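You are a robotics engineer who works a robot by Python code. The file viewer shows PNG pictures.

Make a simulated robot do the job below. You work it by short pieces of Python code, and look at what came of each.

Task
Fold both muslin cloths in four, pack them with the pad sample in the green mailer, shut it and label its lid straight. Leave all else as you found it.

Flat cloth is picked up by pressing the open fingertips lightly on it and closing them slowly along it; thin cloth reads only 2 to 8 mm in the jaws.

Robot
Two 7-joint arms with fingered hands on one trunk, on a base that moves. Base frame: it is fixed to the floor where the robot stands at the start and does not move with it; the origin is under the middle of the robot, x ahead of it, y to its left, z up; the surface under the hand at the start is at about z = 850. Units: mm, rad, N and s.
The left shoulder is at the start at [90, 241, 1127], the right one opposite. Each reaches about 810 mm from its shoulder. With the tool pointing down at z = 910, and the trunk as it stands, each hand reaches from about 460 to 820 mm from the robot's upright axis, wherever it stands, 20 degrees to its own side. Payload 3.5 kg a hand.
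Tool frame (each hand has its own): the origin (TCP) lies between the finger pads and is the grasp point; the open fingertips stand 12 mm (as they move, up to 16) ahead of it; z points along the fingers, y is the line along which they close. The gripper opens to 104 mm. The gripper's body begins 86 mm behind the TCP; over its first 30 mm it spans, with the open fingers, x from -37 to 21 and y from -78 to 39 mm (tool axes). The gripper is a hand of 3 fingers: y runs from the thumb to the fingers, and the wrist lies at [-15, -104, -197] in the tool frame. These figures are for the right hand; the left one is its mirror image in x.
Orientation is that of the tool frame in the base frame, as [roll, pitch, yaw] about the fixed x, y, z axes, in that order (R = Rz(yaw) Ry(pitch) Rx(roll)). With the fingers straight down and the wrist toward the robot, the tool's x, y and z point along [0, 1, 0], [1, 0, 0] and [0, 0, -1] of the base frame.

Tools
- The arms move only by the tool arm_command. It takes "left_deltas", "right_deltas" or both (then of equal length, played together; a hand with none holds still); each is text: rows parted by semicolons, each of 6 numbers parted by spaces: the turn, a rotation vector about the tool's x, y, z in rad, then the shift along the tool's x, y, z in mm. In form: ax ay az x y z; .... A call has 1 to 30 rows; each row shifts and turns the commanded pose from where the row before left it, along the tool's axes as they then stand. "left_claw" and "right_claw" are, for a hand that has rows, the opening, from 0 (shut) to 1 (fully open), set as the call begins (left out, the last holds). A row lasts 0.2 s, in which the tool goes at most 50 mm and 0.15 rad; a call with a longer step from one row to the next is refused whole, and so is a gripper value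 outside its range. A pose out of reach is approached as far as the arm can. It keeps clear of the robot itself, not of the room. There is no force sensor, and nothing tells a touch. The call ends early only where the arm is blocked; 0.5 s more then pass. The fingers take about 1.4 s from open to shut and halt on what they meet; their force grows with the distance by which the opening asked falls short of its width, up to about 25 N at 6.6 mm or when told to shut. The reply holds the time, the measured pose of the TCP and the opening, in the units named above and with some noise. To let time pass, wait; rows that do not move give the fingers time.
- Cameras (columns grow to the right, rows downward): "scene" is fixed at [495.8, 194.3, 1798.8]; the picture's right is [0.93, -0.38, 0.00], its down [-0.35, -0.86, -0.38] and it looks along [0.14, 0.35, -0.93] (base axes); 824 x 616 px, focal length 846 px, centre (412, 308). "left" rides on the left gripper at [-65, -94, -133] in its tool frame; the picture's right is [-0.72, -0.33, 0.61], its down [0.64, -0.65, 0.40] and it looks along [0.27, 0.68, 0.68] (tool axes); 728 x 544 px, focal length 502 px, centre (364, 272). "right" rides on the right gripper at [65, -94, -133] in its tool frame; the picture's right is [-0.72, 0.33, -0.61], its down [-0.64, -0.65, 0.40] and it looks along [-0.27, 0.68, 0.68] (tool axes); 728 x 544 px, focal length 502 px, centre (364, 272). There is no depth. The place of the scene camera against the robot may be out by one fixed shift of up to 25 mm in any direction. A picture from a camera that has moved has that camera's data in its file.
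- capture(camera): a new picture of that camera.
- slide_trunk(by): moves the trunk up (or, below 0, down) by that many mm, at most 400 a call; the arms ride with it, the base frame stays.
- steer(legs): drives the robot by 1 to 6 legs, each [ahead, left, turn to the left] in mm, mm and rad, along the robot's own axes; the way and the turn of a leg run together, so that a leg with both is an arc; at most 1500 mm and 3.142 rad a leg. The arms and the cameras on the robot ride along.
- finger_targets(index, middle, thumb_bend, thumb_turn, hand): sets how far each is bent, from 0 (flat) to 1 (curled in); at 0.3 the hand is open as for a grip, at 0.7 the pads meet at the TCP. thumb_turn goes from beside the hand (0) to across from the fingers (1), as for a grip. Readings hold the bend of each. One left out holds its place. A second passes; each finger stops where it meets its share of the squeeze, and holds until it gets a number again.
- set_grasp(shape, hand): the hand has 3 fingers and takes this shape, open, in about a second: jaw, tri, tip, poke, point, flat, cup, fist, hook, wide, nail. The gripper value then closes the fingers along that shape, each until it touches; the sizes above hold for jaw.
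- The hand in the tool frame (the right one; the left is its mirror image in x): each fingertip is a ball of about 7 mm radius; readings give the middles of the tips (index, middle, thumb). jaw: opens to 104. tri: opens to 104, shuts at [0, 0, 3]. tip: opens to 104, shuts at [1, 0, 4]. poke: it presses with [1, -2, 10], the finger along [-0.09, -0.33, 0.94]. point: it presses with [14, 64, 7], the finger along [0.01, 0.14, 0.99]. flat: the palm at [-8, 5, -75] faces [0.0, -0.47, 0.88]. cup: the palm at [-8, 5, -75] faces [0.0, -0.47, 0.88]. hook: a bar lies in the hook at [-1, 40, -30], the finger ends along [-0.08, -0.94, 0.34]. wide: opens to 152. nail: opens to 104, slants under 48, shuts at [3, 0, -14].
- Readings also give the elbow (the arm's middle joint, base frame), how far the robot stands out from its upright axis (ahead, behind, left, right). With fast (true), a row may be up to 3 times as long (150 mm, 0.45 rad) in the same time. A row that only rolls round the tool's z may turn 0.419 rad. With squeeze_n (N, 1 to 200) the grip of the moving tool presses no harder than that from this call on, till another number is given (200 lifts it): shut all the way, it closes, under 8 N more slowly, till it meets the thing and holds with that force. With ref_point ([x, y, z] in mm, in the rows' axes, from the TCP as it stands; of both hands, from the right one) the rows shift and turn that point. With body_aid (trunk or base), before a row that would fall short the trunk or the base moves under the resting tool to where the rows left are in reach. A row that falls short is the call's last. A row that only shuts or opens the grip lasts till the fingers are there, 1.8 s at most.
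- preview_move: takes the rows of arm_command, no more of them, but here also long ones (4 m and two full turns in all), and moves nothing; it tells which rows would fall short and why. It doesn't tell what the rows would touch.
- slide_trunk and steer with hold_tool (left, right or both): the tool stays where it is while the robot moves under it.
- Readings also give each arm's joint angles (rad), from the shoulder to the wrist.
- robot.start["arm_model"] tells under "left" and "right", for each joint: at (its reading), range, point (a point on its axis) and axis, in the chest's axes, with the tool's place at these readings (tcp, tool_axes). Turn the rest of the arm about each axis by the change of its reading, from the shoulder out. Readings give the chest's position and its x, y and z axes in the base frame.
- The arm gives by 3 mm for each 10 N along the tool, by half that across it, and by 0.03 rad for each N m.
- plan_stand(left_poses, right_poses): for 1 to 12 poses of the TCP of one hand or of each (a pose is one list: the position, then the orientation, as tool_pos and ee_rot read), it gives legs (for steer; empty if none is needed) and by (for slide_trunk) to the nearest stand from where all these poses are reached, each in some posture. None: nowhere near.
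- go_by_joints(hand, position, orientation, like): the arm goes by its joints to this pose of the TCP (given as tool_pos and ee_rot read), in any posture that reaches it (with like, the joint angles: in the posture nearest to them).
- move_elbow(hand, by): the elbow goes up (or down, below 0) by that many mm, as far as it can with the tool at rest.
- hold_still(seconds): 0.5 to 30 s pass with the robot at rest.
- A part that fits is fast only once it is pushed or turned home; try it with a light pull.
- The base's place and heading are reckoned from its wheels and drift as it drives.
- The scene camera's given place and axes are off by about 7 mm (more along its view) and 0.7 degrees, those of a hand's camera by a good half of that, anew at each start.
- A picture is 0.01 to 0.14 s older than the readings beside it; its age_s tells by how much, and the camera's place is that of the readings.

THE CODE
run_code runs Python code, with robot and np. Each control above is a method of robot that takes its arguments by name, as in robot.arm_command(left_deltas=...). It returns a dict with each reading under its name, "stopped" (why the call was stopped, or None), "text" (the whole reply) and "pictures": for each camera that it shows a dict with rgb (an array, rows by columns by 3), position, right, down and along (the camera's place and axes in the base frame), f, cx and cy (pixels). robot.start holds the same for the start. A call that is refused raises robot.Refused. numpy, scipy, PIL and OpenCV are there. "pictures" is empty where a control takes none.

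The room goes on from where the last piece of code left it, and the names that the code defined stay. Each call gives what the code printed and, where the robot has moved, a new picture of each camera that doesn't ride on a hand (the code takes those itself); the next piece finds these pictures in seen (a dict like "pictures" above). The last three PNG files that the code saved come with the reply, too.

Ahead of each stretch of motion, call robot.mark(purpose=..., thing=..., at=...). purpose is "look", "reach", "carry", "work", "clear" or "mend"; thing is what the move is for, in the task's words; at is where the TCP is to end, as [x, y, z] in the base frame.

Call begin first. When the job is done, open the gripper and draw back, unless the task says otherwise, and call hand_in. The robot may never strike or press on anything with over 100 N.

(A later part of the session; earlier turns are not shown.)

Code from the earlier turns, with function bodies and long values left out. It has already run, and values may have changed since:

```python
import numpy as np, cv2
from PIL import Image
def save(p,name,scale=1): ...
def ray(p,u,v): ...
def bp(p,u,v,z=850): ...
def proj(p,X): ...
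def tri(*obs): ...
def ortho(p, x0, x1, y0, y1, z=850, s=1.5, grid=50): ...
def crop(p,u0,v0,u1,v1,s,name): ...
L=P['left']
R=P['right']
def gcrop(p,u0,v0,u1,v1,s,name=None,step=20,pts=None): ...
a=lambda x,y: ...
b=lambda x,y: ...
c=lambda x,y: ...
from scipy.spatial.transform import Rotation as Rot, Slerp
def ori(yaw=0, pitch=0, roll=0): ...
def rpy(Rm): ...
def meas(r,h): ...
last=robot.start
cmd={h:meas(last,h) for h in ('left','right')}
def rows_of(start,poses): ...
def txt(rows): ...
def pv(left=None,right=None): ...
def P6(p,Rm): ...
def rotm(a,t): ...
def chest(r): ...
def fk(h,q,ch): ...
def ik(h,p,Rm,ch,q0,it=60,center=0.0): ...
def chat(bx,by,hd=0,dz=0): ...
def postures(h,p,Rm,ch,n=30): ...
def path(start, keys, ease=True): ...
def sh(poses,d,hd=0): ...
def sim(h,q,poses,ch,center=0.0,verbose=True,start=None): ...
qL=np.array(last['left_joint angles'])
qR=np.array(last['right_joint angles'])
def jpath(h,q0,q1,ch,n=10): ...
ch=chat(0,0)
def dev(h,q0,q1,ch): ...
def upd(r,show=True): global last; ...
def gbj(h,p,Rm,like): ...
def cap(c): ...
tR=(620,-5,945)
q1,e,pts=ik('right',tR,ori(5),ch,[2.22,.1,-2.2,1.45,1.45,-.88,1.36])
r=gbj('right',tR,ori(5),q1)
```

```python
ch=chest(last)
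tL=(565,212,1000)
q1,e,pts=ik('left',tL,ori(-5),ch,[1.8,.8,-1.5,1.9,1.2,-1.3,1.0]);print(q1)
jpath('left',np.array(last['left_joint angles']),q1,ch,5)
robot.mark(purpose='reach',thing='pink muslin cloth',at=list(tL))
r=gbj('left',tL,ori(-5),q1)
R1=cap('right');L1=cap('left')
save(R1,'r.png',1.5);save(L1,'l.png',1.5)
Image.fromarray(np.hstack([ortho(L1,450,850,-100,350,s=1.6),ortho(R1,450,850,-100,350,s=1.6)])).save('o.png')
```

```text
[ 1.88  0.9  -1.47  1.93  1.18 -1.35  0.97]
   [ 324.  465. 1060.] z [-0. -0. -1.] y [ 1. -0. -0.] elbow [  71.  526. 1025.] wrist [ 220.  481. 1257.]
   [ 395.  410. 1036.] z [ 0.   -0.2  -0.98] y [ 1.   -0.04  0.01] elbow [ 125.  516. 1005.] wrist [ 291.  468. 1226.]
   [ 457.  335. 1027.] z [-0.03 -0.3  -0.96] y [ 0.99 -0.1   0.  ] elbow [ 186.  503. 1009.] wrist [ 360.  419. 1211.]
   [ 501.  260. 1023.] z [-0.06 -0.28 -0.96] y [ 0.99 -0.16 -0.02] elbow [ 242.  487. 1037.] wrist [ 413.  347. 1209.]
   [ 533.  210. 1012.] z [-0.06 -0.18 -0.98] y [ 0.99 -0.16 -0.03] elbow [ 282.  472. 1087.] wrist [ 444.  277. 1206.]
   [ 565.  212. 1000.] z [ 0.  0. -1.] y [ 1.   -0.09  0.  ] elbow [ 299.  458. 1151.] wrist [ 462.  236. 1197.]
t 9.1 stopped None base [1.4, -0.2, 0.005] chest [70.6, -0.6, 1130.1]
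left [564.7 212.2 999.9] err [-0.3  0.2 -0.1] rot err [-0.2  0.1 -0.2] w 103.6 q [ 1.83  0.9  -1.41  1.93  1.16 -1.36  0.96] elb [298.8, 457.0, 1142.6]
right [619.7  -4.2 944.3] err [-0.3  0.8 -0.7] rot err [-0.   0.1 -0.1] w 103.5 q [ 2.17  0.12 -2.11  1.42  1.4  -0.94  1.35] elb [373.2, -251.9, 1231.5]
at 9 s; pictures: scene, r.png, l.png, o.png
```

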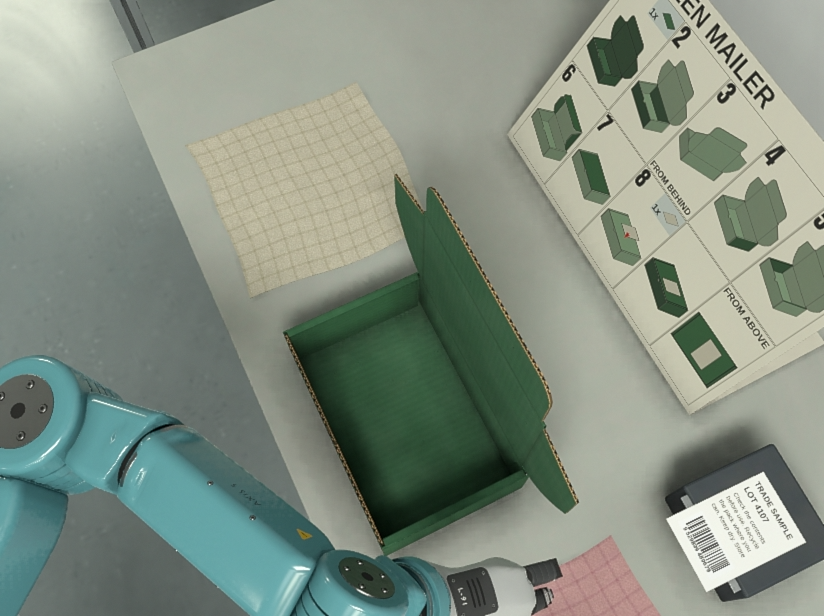

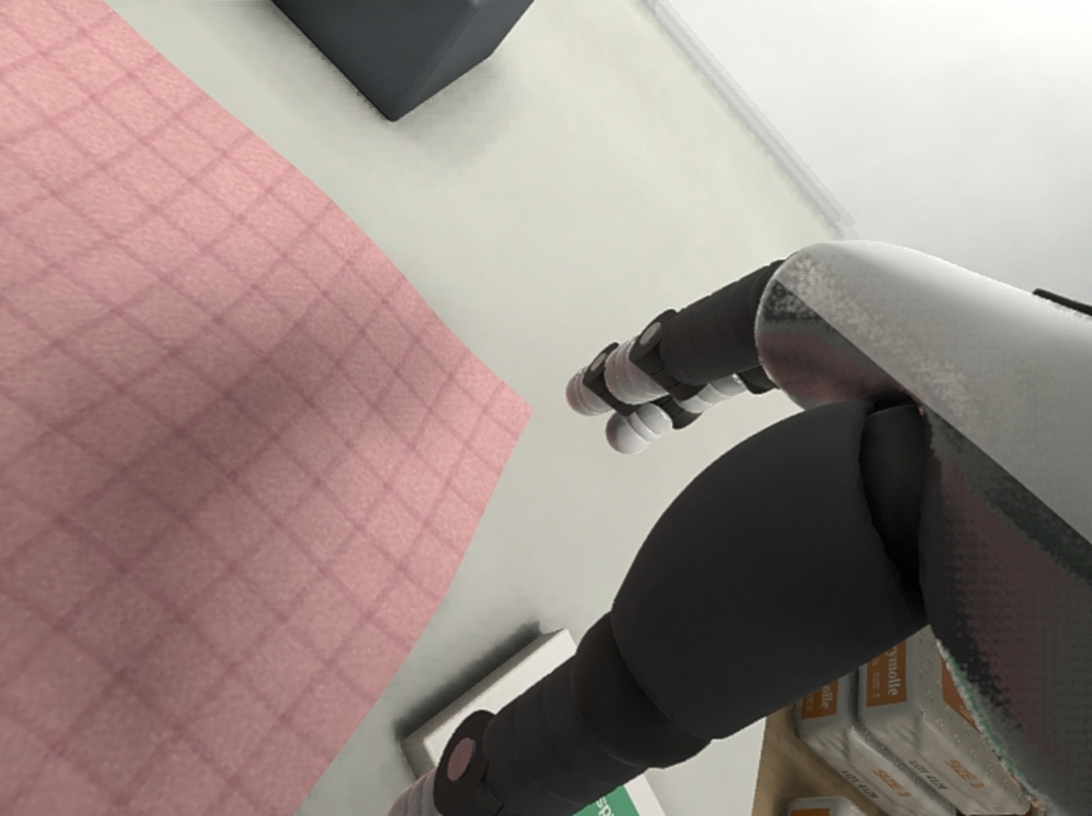

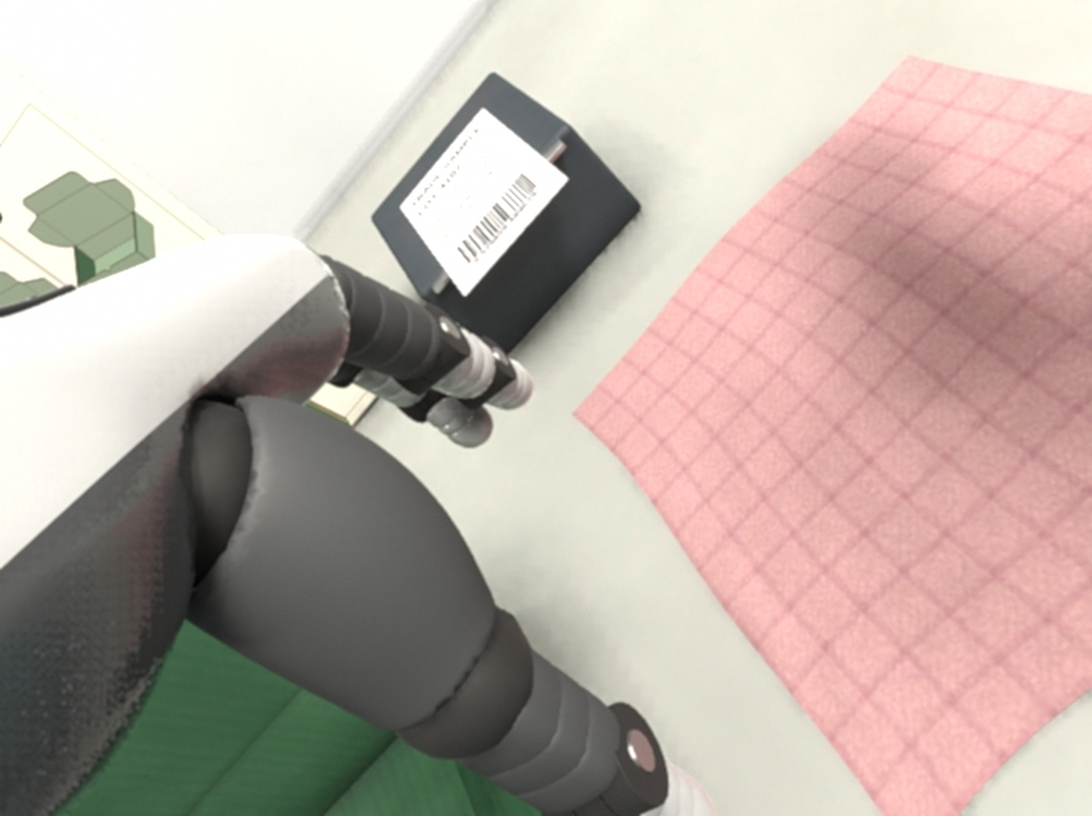

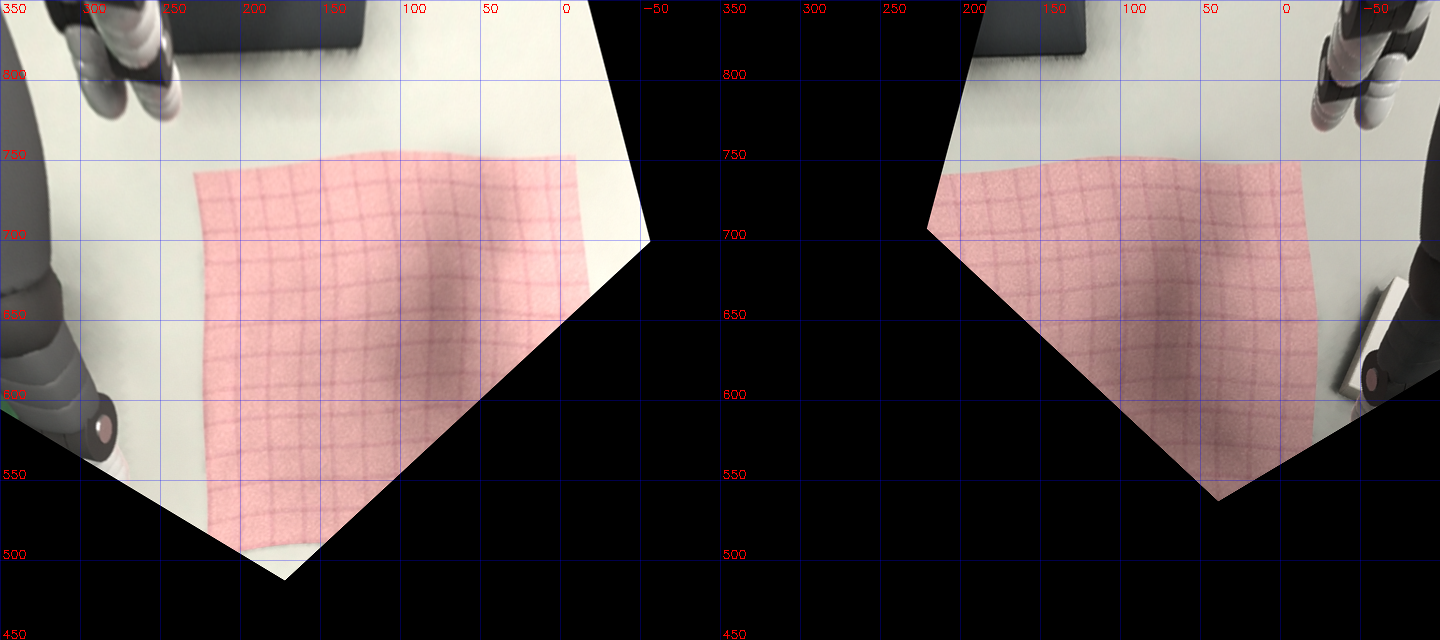

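```python
def tips(r,h):
    p,Rm=meas(r,h);return np.array(r[h+'_fingertips'])@Rm.T+p
def tipcrop(pic,r,h,u0,v0,u1,v1,s=8):
    im=gcrop(pic,u0,v0,u1,v1,s,step=10)
    for X in tips(r,h):
        u,v=proj(pic,X);rad=7*pic['f']/np.linalg.norm(X-pic['position']);cv2.circle(im,(int((u-u0)*s),int((v-v0)*s)),int(rad*s),(255,0,255),1)
    return im
Image.fromarray(np.hstack([tipcrop(L1,last,'left',280,220,370,310),tipcrop(R1,last,'right',365,220,455,310)])).save('a.png')
print('far right corner',tri((R,574/1.5,407/1.5),(R1,532/1.5,408/1.5)))
print('disp',tri(c(1110,543),(R1,393/1.5,121/1.5)))
print('near left L,L1',bp(L,1058/1.5,97/1.5),bp(L1,911/1.5,56/1.5),bp(L1,573/1.5,413/1.5))
# plane height by image correlation between the two right-camera views
def ncc_h(pa,pb,x0,x1,y0,y1,zs):
    out=[]
    for z in zs:
        A=cv2.cvtColor(ortho(pa,x0,x1,y0,y1,z,2,0),cv2.COLOR_RGB2GRAY).astype(np.float32);B=cv2.cvtColor(ortho(pb,x0,x1,y0,y1,z,2,0),cv2.COLOR_RGB2GRAY).astype(np.float32)
        f=lambda I:cv2.GaussianBlur(I,(0,0),1.5)-cv2.GaussianBlur(I,(0,0),6)
        A,B=f(A),f(B);m=cv2.matchTemplate(A,B[18:-18,18:-18],cv2.TM_CCOEFF_NORMED);i=np.unravel_index(m.argmax(),m.shape);out.append((z,(i[0]-18)/2,(i[1]-18)/2,round(float(m.max()),2)))
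    return out
print(ncc_h(R,R1,630,740,0,130,[844,847,850,853,856]))
print(ncc_h(R,L1,600,740,80,210,[844,847,850,853,856]))
print(ncc_h(R1,L1,650,740,20,150,[844,847,850,853,856]))
```

```text
far right corner (array([754.4, -12.9, 845.1]), array([0.1, 0.1]))
disp (array([811.4, 120.2, 854.9]), array([0.1, 0.1]))
near left L,L1 [501.29 220.63 850.  ] [751.61  -9.57 850.  ] [741.83 228.34 850.  ]
[(844, np.float64(-1.0), np.float64(3.0), 0.9), (847, np.float64(-0.5), np.float64(2.0), 0.94), (850, np.float64(0.0), np.float64(1.0), 0.95), (853, np.float64(0.5), np.float64(0.5), 0.94), (856, np.float64(0.5), np.float64(-0.5), 0.94)]
[(844, np.float64(1.5), np.float64(5.0), 0.94), (847, np.float64(2.0), np.float64(5.0), 0.96), (850, np.float64(2.5), np.float64(5.0), 0.96), (853, np.float64(2.5), np.float64(5.0), 0.96), (856, np.float64(3.0), np.float64(5.0), 0.97)]
[(844, np.float64(3.5), np.float64(1.5), 0.94), (847, np.float64(3.0), np.float64(2.5), 0.96), (850, np.float64(3.0), np.float64(3.5), 0.96), (853, np.float64(3.0), np.float64(4.5), 0.95), (856, np.float64(3.0), np.float64(6.0), 0.92)]
at 9 s; pictures: a.png
```

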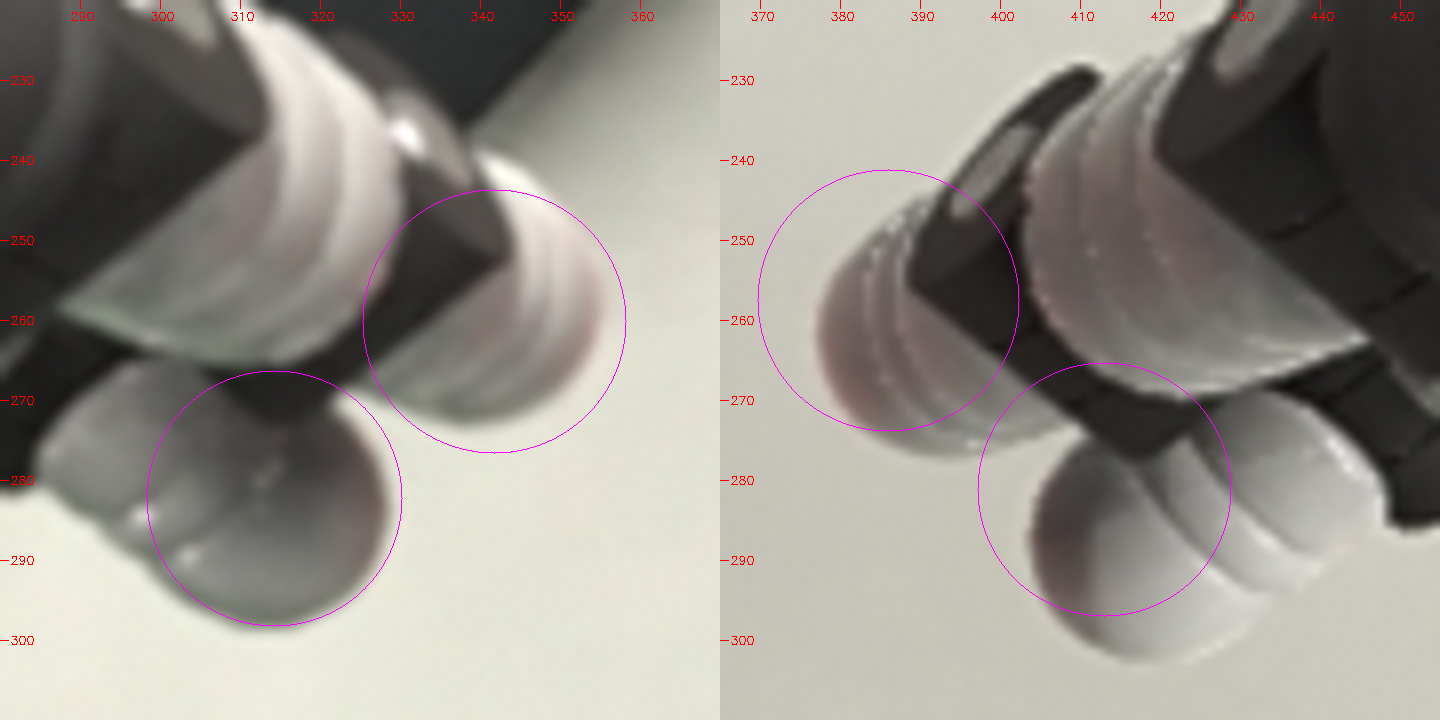

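```python
print('lid top R',bp(*a(1000,965),1085),'flap top outer',bp(*a(1115,1235),1080),'flap 2nd corner',bp(*a(1072,1273),1030))
print('left flap top outer',bp(*a(474,88),1080))
OFF={'left':(-2,-1),'right':(7,5),'scene':(0,0)}
def cap(c):
    p=dict(robot.capture(camera=c)['pictures'][c]);p['cx']+=OFF[c][0];p['cy']+=OFF[c][1];p['name']=c;return p
def go(left=None,right=None,lc=None,rc=None,check=True,show=True,**kw):
    # left/right: keys [(row,pos,R)]
    ps={}
    for h,k in (('left',left),('right',right)):
        if k: ps[h]=path(cmd[h],k)
    return play(ps,lc,rc,check,show,**kw)
def play(ps,lc=None,rc=None,check=True,show=True,**kw):
    n=max(len(v) for v in ps.values());args={}
    for h in ps:
        ps[h]=ps[h]+[ps[h][-1]]*(n-len(ps[h]));rw=np.array(rows_of(cmd[h],ps[h]))
        mr,ms=np.linalg.norm(rw[:,:3],axis=1).max(),np.linalg.norm(rw[:,3:],axis=1).max()
        assert mr<=.15 and ms<=50,(h,mr,ms)
        args[h+'_deltas']=txt(rw)
    if check:
        t=robot.preview_move(**args)['text']
        if 'fall short' in t and 'no row' not in t:
            print(t);raise RuntimeError('preview')
    if lc is not None:args['left_claw']=lc
    if rc is not None:args['right_claw']=rc
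    r=robot.arm_command(**args,**kw)
    for h in ps: cmd[h]=ps[h][-1]
    upd(r,show)
    if r['stopped']: print('STOPPED',r['text'])
    return r
robot.mark(purpose='reach',thing='pink muslin cloth',at=[625,200,863])
kL=[(4,(600,202,930),ori(-5)),(8,(625,200,872),ori(-5))]
kR=[(8,(632,3,872),ori(5))]
print(robot.preview_move(left_deltas=txt(rows_of(cmd['left'],path(cmd['left'],kL))),right_deltas=txt(rows_of(cmd['right'],path(cmd['right'],kR))))['text'])
```

```text
lid top R [ 671.52  319.83 1085.  ] flap top outer [ 669.62  250.54 1080.  ] flap 2nd corner [ 667.27  250.   1030.  ]
left flap top outer [ 645.09  603.41 1080.  ]
every row is in reach
left fingertips at the last pose, as now bent (base frame): [[682.0, 189.0, 869.0], [685.0, 206.0, 868.0], [566.0, 205.0, 870.0]]
right fingertips at the last pose, as now bent (base frame): [[689.0, 14.0, 869.0], [692.0, -3.0, 868.0], [573.0, -2.0, 870.0]]
at 9 s; pictures: scene
```

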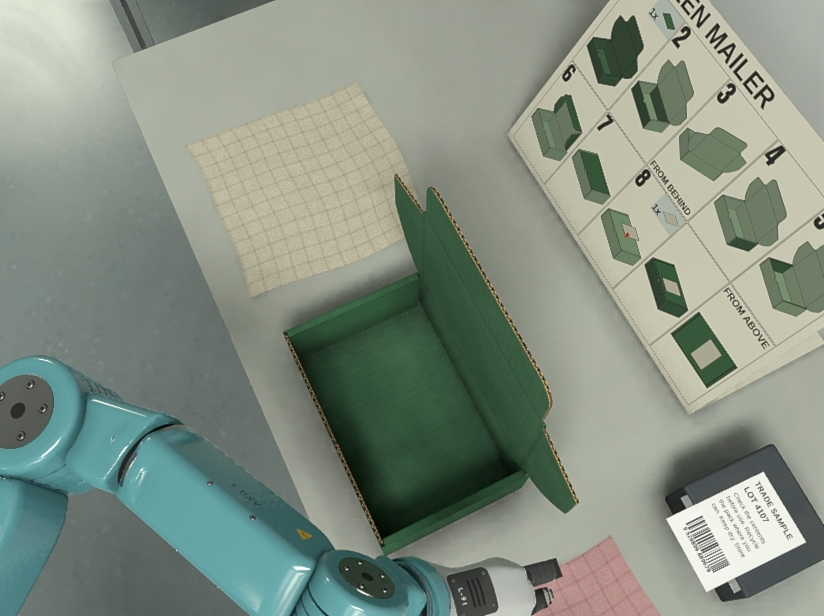

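```python
r=go(kL,kR,lc=.46,rc=.46)
for h in ('left','right'): print(r[h+'_fingertips'],r[h+'_bend'],tips(r,h))
R2=cap('right');L2=cap('left')
def both(name='lr.png',s=1.1):
    global Lc,Rc
    Lc=cap('left');Rc=cap('right')
    im=Image.fromarray(np.hstack([Lc['rgb'],Rc['rgb']]));im.resize((int(im.width*s),int(im.height*s)),Image.LANCZOS).save(name)
both()
```

```text
t 11.2 stopped None base [1.4, -0.2, 0.005] chest [70.7, -0.7, 1130.0]
left [624.6 199.6 872.6] err [-0.4 -0.4  0.6] rot err [ 0.3  0.  -0.3] w 47.6 q [ 1.59  0.74 -1.51  1.65  0.92 -1.1   0.95] elb [326.2, 423.3, 1085.5]
right [631.2   2.2 872.3] err [-0.8 -0.8  0.3] rot err [-0.   0.1 -0.1] w 47.7 q [ 1.95  0.09 -2.05  1.31  1.19 -0.94  1.38] elb [389.6, -242.3, 1167.1]
[[-6.0, 30.2, 4.3], [11.7, 31.0, 4.4], [0.0, -32.0, 2.8]] [0.52, 0.52, 0.51, 1.0] [[654.12 190.88 868.25]
 [656.54 208.43 868.24]
 [592.73 202.55 869.82]]
[[5.2, 31.1, 3.5], [-11.6, 29.5, 3.6], [0.0, -32.2, 3.2]] [0.52, 0.52, 0.51, 1.0] [[661.74  10.03 868.75]
 [661.57  -6.85 868.65]
 [599.11  -0.54 869.15]]
at 11 s; pictures: scene, lr.png
```

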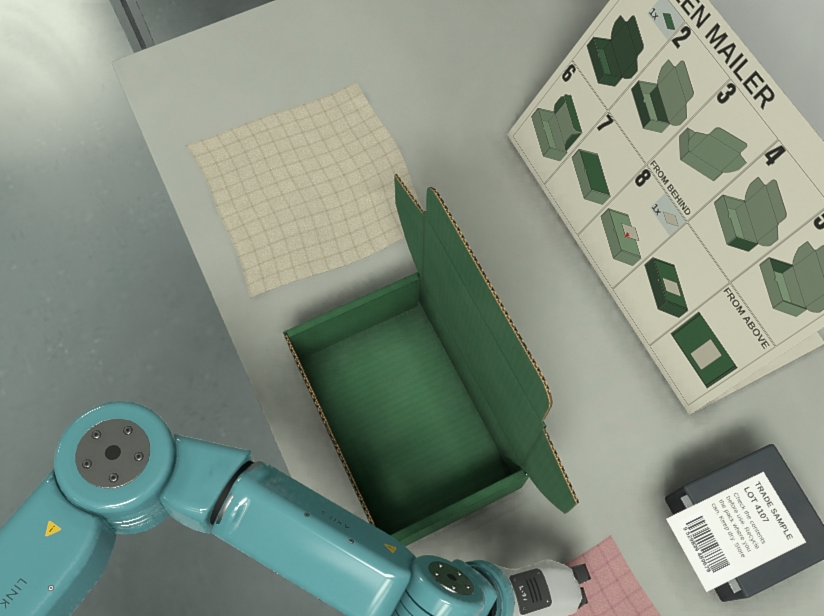

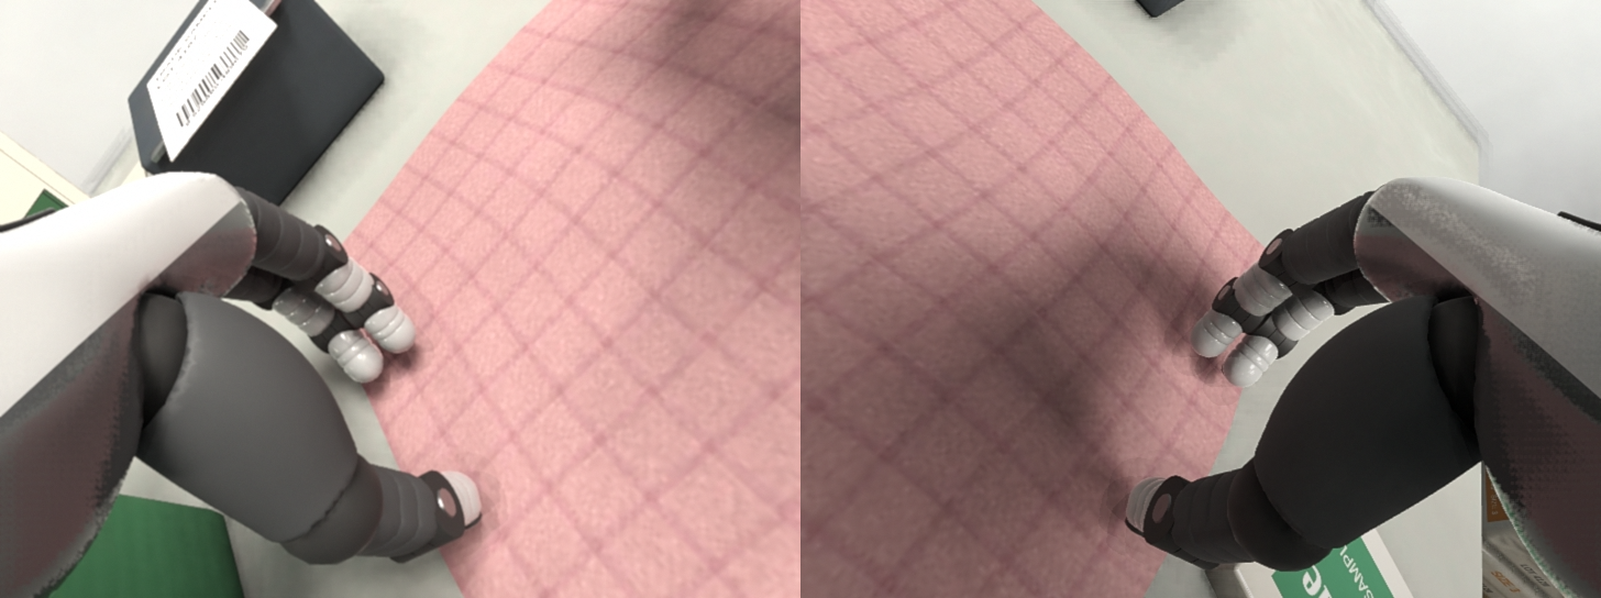

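```python
L1c=dict(L1);L1c['cx']+=-2;L1c['cy']+=-1;R1c=dict(R1);R1c['cx']+=7;R1c['cy']+=5
print(ncc_h(L1c,L2,620,720,100,175,[846,849,852,855]))
print(ncc_h(R1c,R2,640,730,30,110,[846,849,852,855]))
def dz(h,d): return (cmd[h][0]+[0,0,d],cmd[h][1])
r=go([(3,*dz('left',-11))],[(3,*dz('right',-11))])
for h in ('left','right'): print(r[h+'_fingertips'],r[h+'_bend'],tips(r,h))
```

```text
[(846, np.float64(0.0), np.float64(2.0), 0.97), (849, np.float64(-0.5), np.float64(1.5), 0.97), (852, np.float64(-1.5), np.float64(1.5), 0.96), (855, np.float64(-2.0), np.float64(1.5), 0.93)]
[(846, np.float64(1.0), np.float64(-1.5), 0.92), (849, np.float64(0.0), np.float64(-1.5), 0.92), (852, np.float64(-1.0), np.float64(-1.5), 0.89), (855, np.float64(-2.0), np.float64(-1.5), 0.85)]
t 12.3 stopped None base [1.4, -0.2, 0.005] chest [70.1, -0.7, 1130.6]
left [624.1 199.1 861.2] err [-0.9 -0.9  0.2] rot err [ 0.3 -0.1 -0.3] w 47.7 q [ 1.58  0.74 -1.53  1.64  0.91 -1.08  0.96] elb [329.0, 422.2, 1085.0]
right [632.3   2.4 861.7] err [ 0.3 -0.6  0.7] rot err [-0.   0.  -0.1] w 47.8 q [ 1.89  0.1  -2.01  1.3   1.13 -0.96  1.37] elb [393.1, -242.5, 1153.1]
[[-6.0, 30.2, 4.3], [11.0, 30.2, 2.8], [0.0, -32.0, 2.8]] [0.52, 0.52, 0.51, 1.0] [[653.63 190.38 856.89]
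 [655.18 207.3  858.47]
 [592.24 202.05 858.38]]
[[5.2, 31.1, 3.5], [-11.5, 29.9, 3.1], [0.0, -32.2, 3.2]] [0.52, 0.52, 0.51, 1.0] [[662.84  10.23 858.18]
 [663.07  -6.51 858.58]
 [600.21  -0.34 858.52]]
at 12 s; pictures: scene
```

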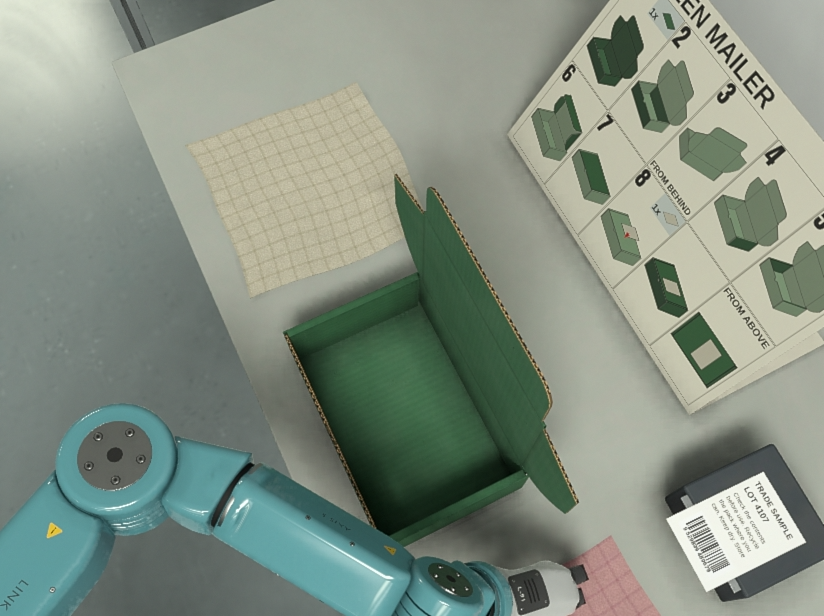

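```python
r=go([(2,*dz('left',-2.5))],[(2,*dz('right',-2.5))])
for h in ('left','right'): print(r[h+'_fingertips'],tips(r,h)[:,2])
r=go([(8,*dz('left',0))],[(8,*dz('right',0))],lc=0,rc=0,squeeze_n=7)
for h in ('left','right'): print(r[h+'_fingertips'],r[h+'_bend'],tips(r,h)[:,2])
both()
```

```text
t 13.1 stopped None base [1.4, -0.2, 0.005] chest [69.1, 0.7, 1131.0]
left [624.3 199.2 861.5] err [-0.7 -0.8  3. ] rot err [ 0.  -0.4 -0.1] w 46.7 q [ 1.58  0.74 -1.53  1.64  0.9  -1.07  0.96] elb [327.7, 425.6, 1082.6]
right [632.1   2.8 862. ] err [ 0.1 -0.2  3.5] rot err [-0.  -0.4 -0.2] w 46.9 q [ 1.89  0.1  -2.01  1.3   1.12 -0.96  1.38] elb [393.1, -242.5, 1153.1]
[[-6.0, 30.2, 4.3], [11.1, 29.9, 4.4], [0.0, -32.0, 2.8]] [857.39 857.31 858.49]
[[5.2, 31.1, 3.5], [-11.3, 30.4, 3.6], [0.0, -32.2, 3.2]] [858.7  858.61 858.59]
t 15.2 stopped None base [1.4, -0.2, 0.005] chest [68.9, 0.8, 1131.0]
left [623.8 199.3 861.3] err [-1.2 -0.7  2.8] rot err [ 0.1 -0.1 -0.2] w 10.6 q [ 1.58  0.74 -1.53  1.64  0.91 -1.07  0.96] elb [329.1, 422.1, 1085.2]
right [631.6   4.3 861.6] err [-0.4  1.3  3.1] rot err [ 0.1 -0.1 -0.1] w 0.1 q [ 1.89  0.1  -2.01  1.3   1.13 -0.96  1.37] elb [393.1, -242.5, 1153.1]
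[[-6.0, 11.6, 4.6], [11.2, 6.1, 3.9], [0.1, -15.8, 3.0]] [0.68, 0.7, 0.64, 1.0] [856.71 857.43 858.28]
[[6.5, 1.8, 4.1], [-11.0, 2.2, 3.9], [0.4, -12.1, 4.3]] [0.71, 0.71, 0.69, 1.0] [857.51 857.69 857.28]
at 15 s; pictures: scene, lr.png
```

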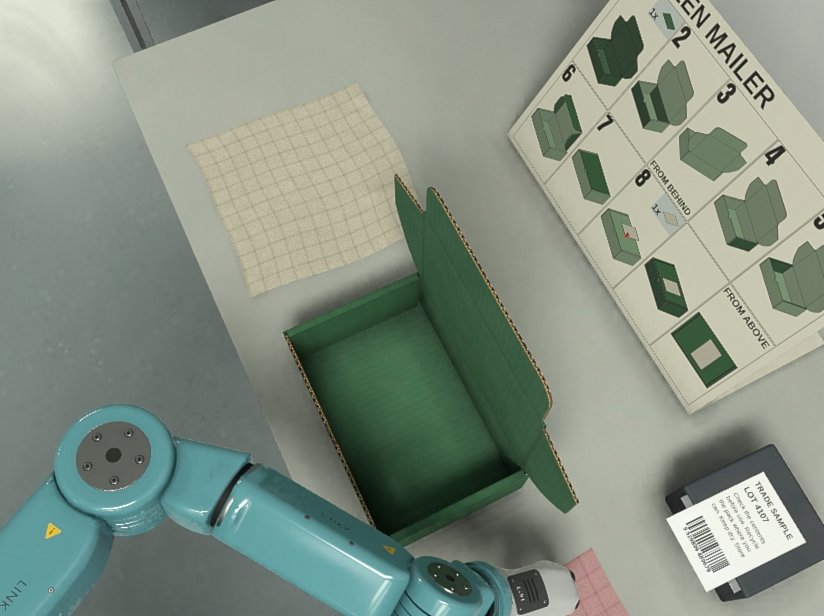

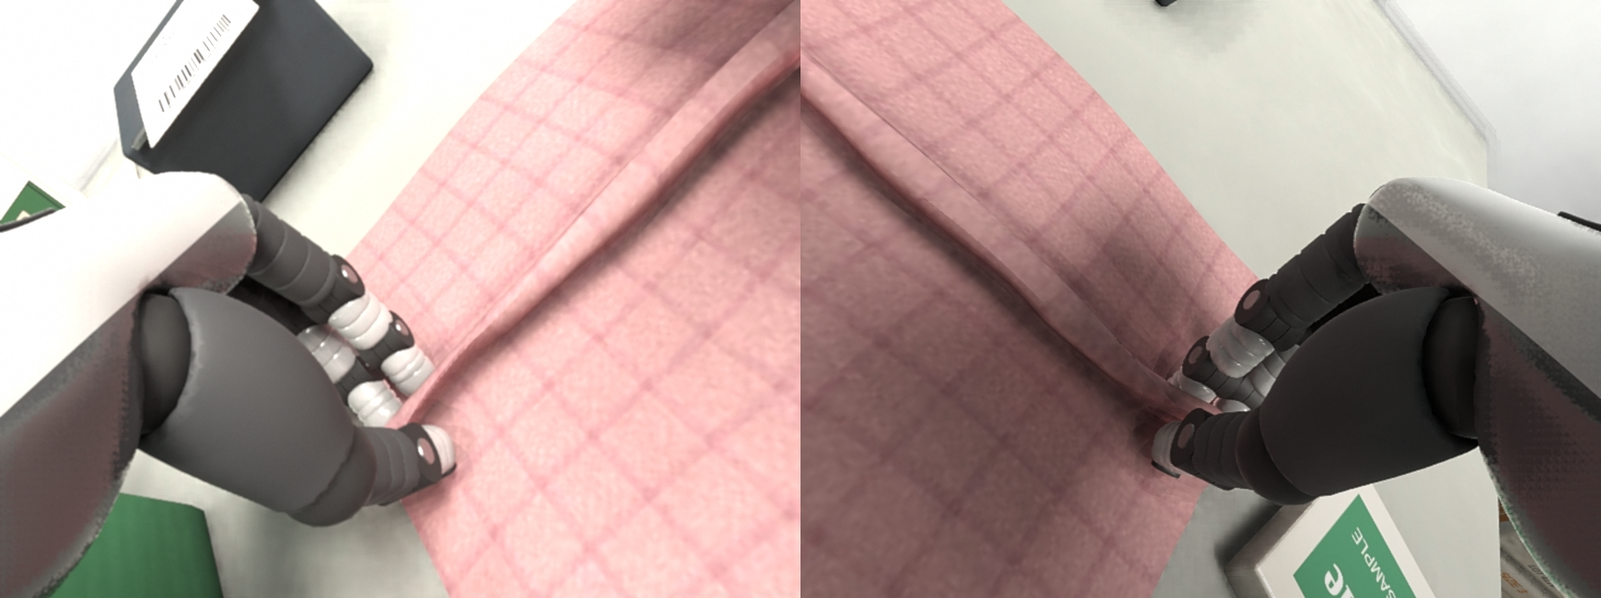

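```python
r=go([(3,*dz('left',1.5))],[(3,*dz('right',1.5))],lc=0,rc=0,squeeze_n=15)
for h in ('left','right'): print(r[h+'_fingertips'])
if r['left_gripper_width']<7:
    robot.mark(purpose='work',thing='pink muslin cloth',at=[625,200,985])
    r=go([(10,(625,201,985),ori(-5))],[(10,(632,2,985),ori(5))])
    for h in ('left','right'): print(r[h+'_fingertips'])
both()
```

```text
t 16.8 stopped None base [1.4, -0.2, 0.005] chest [69.6, 0.8, 1130.8]
left [625.2 200.  862.9] err [0.2 0.  2.9] rot err [ 0.1 -0.1 -0.2] w 0.0 q [ 1.58  0.74 -1.53  1.64  0.91 -1.08  0.96] elb [328.0, 421.7, 1081.4]
right [631.3   4.6 861.6] err [-0.7  1.6  1.6] rot err [-0.   0.1 -0.1] w 0.1 q [ 1.89  0.1  -2.01  1.3   1.13 -0.96  1.37] elb [393.1, -242.5, 1153.1]
[[-3.1, 4.9, 4.7], [11.4, 0.9, 4.9], [0.6, -9.2, 3.1]]
[[2.8, 1.7, 3.8], [-12.0, -0.9, 3.7], [-1.5, -10.0, 3.1]]
t 19.2 stopped None base [1.4, -0.2, 0.005] chest [70.2, 0.3, 1131.3]
left [625.8 199.5 985.2] err [ 0.8 -1.5  0.2] rot err [ 0.1  0.  -0.2] w 0.0 q [ 1.79  0.74 -1.43  1.65  1.13 -1.29  0.85] elb [330.9, 426.7, 1134.5]
right [631.1   2.2 985.4] err [-0.9  0.2  0.4] rot err [-0.   0.1 -0.1] w 0.1 q [ 2.09  0.14 -1.87  1.32  1.34 -1.12  1.2 ] elb [381.7, -256.3, 1214.9]
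[[-3.1, 4.9, 4.7], [11.4, 0.9, 4.9], [0.6, -9.2, 3.1]]
[[2.8, 1.7, 3.8], [-12.0, -0.9, 3.7], [-1.5, -10.0, 3.1]]
at 20 s; pictures: scene, lr.png
```

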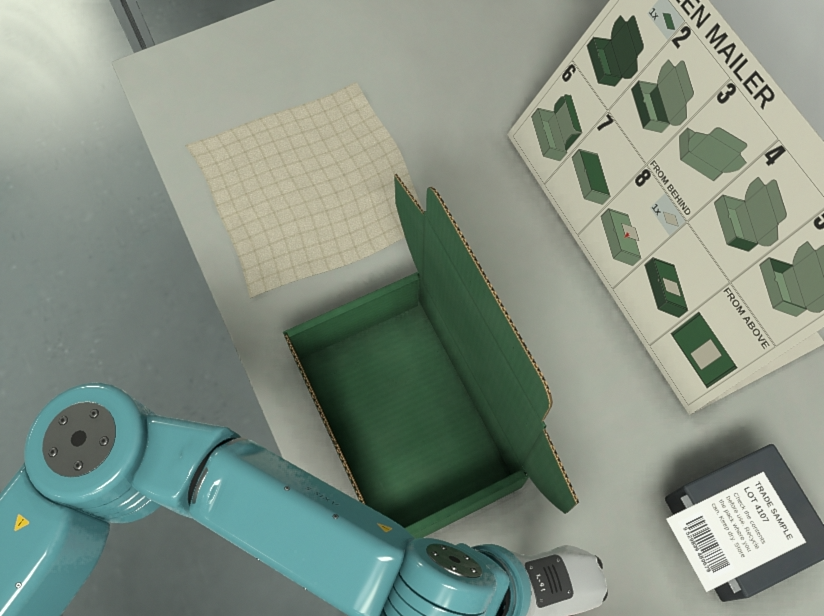

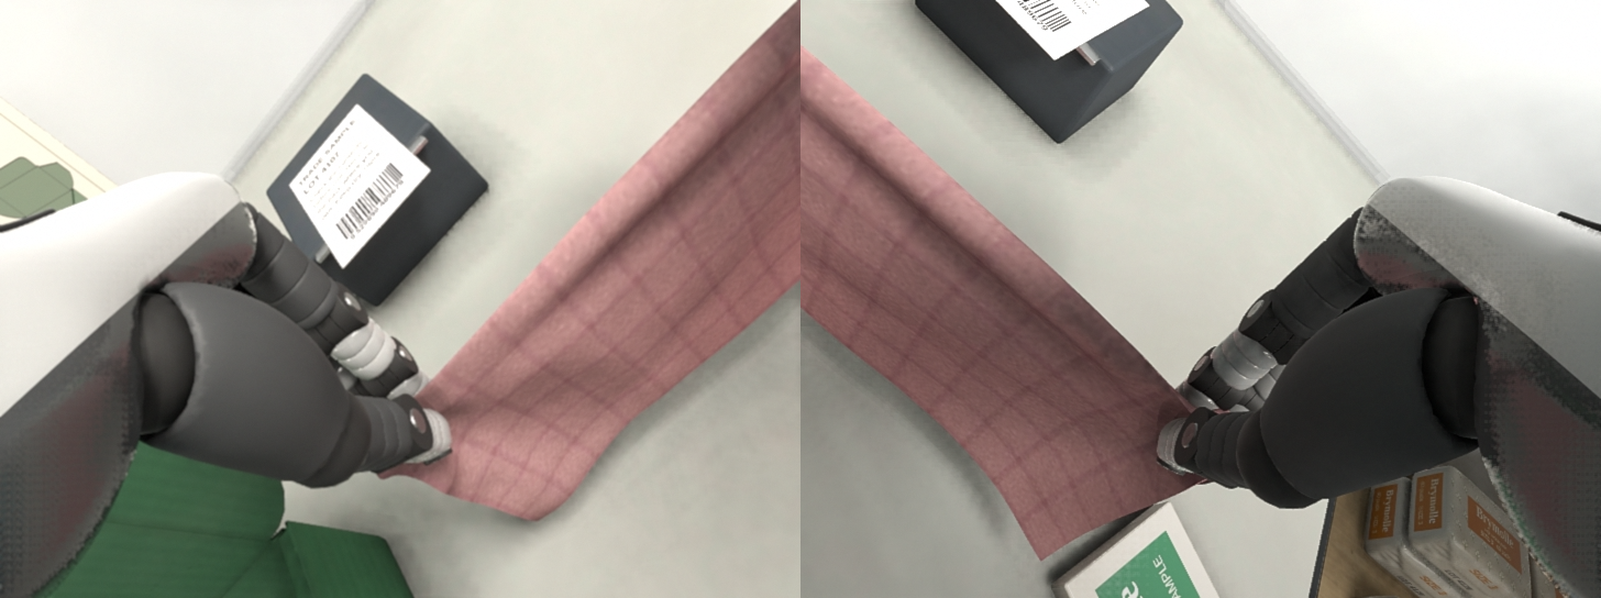

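```python
robot.mark(purpose='work',thing='pink muslin cloth',at=[515,200,871])
def pair(x,z,pitch,yl=201,yr=2,dx=7): return ((x,yl,z),ori(-5,pitch)),((x+dx,yr,z),ori(5,pitch))
K=[(3,pair(620,964,2)),(7,pair(575,920,12)),(11,pair(530,882,22)),(14,pair(513,871,25))]
r=go([(k,*v[0]) for k,v in K],[(k,*v[1]) for k,v in K])
both()
Image.fromarray(np.hstack([ortho(Lc,450,750,-100,300,s=2),ortho(Rc,450,750,-100,300,s=2)])).save('o.png')
```

```text
t 22.9 stopped None base [1.4, -0.2, 0.005] chest [70.7, -0.2, 1130.8]
left [513.4 200.4 871.4] err [ 0.4 -0.6  0.4] rot err [ 0.1  0.1 -0.2] w 0.0 q [ 1.35  1.07 -1.61  2.35  0.04 -1.21  1.54] elb [243.4, 489.4, 1057.1]
right [518.8   2.  871.4] err [-1.2  0.   0.4] rot err [0.3 0.  0.1] w 0.1 q [ 1.78  0.22 -2.02  2.04  0.32 -1.55  2.02] elb [387.0, -278.2, 1118.8]
at 23 s; pictures: scene, lr.png, o.png
```

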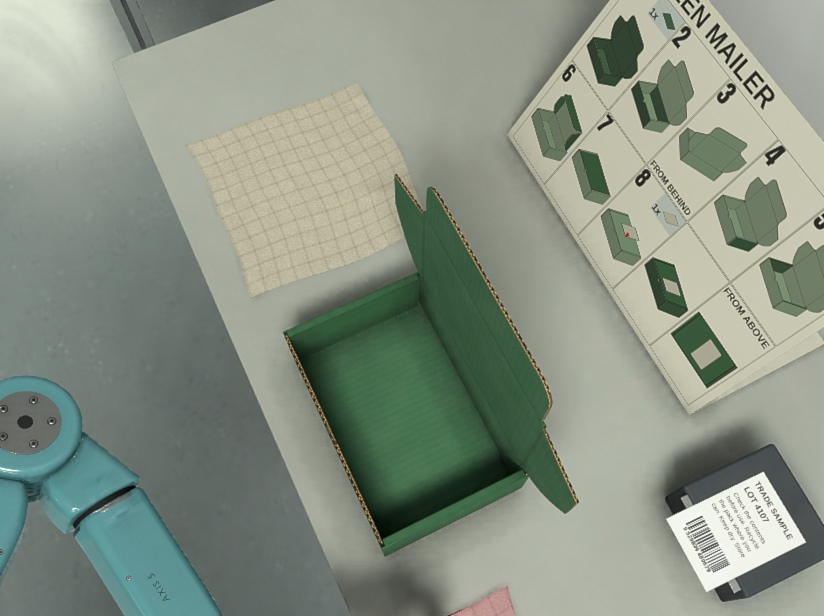

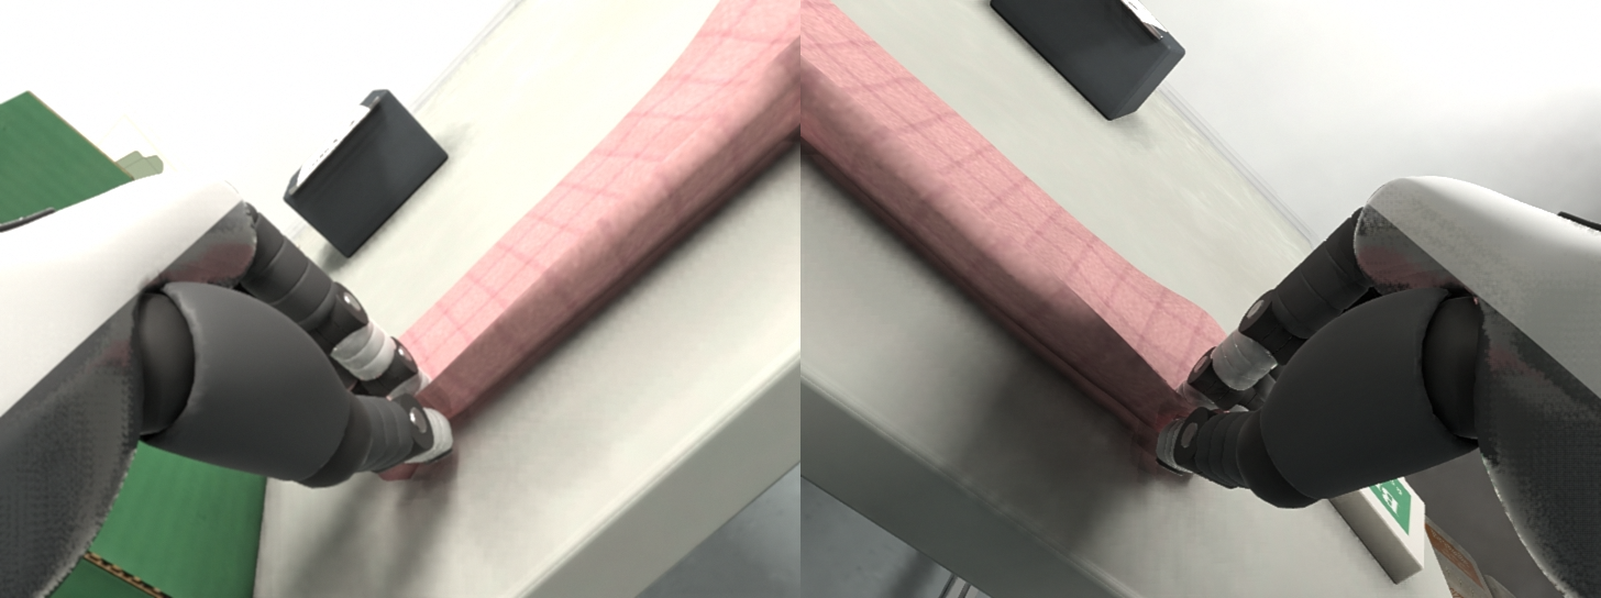

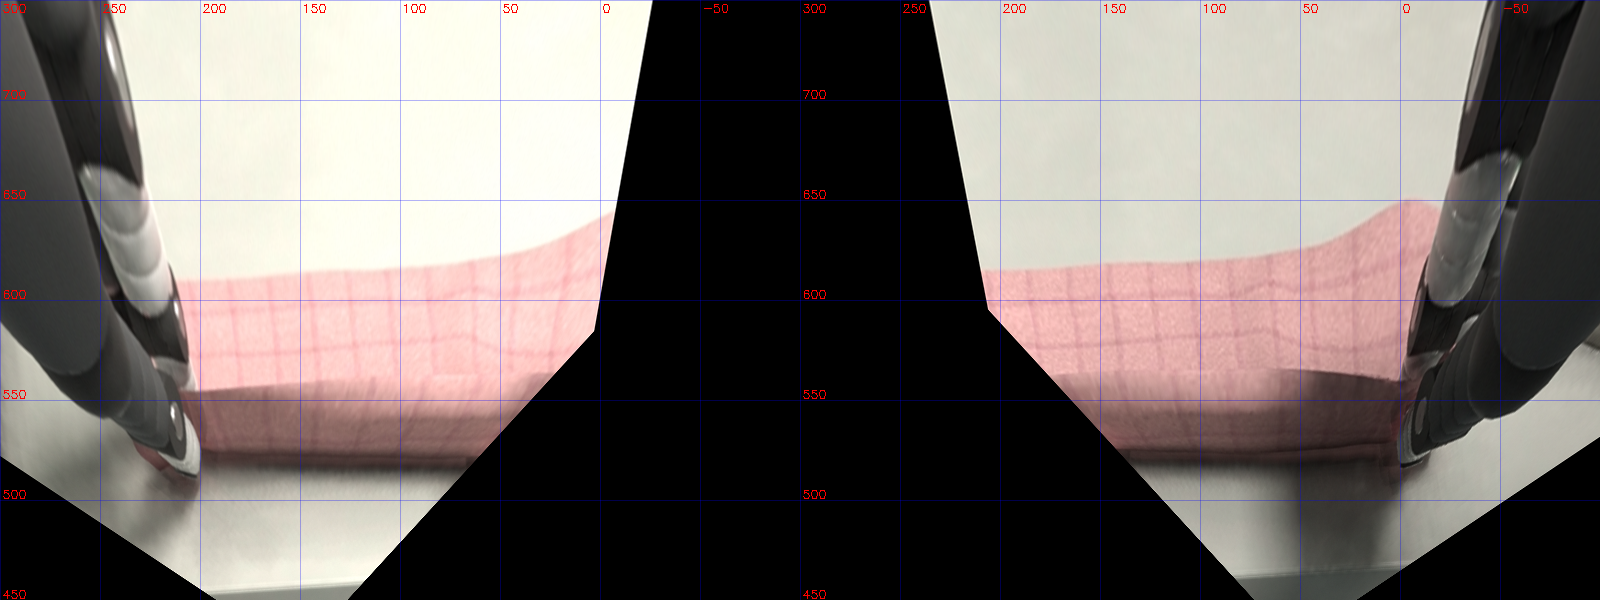

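```python
def enh(p,u0,v0,u1,v1,s,name,g=0.6):
    im=gcrop(p,u0,v0,u1,v1,s);im=(255*(im/255.)**g).astype(np.uint8);Image.fromarray(im).save(name)
enh(Rc,0,0,440,460,3,'a.png');enh(Lc,300,0,728,460,3,'b.png',.8)
enh(cap('scene'),420,560,540,616,8,'c.png',1)
```

```text
at 23 s; pictures: a.png, b.png, c.png
```

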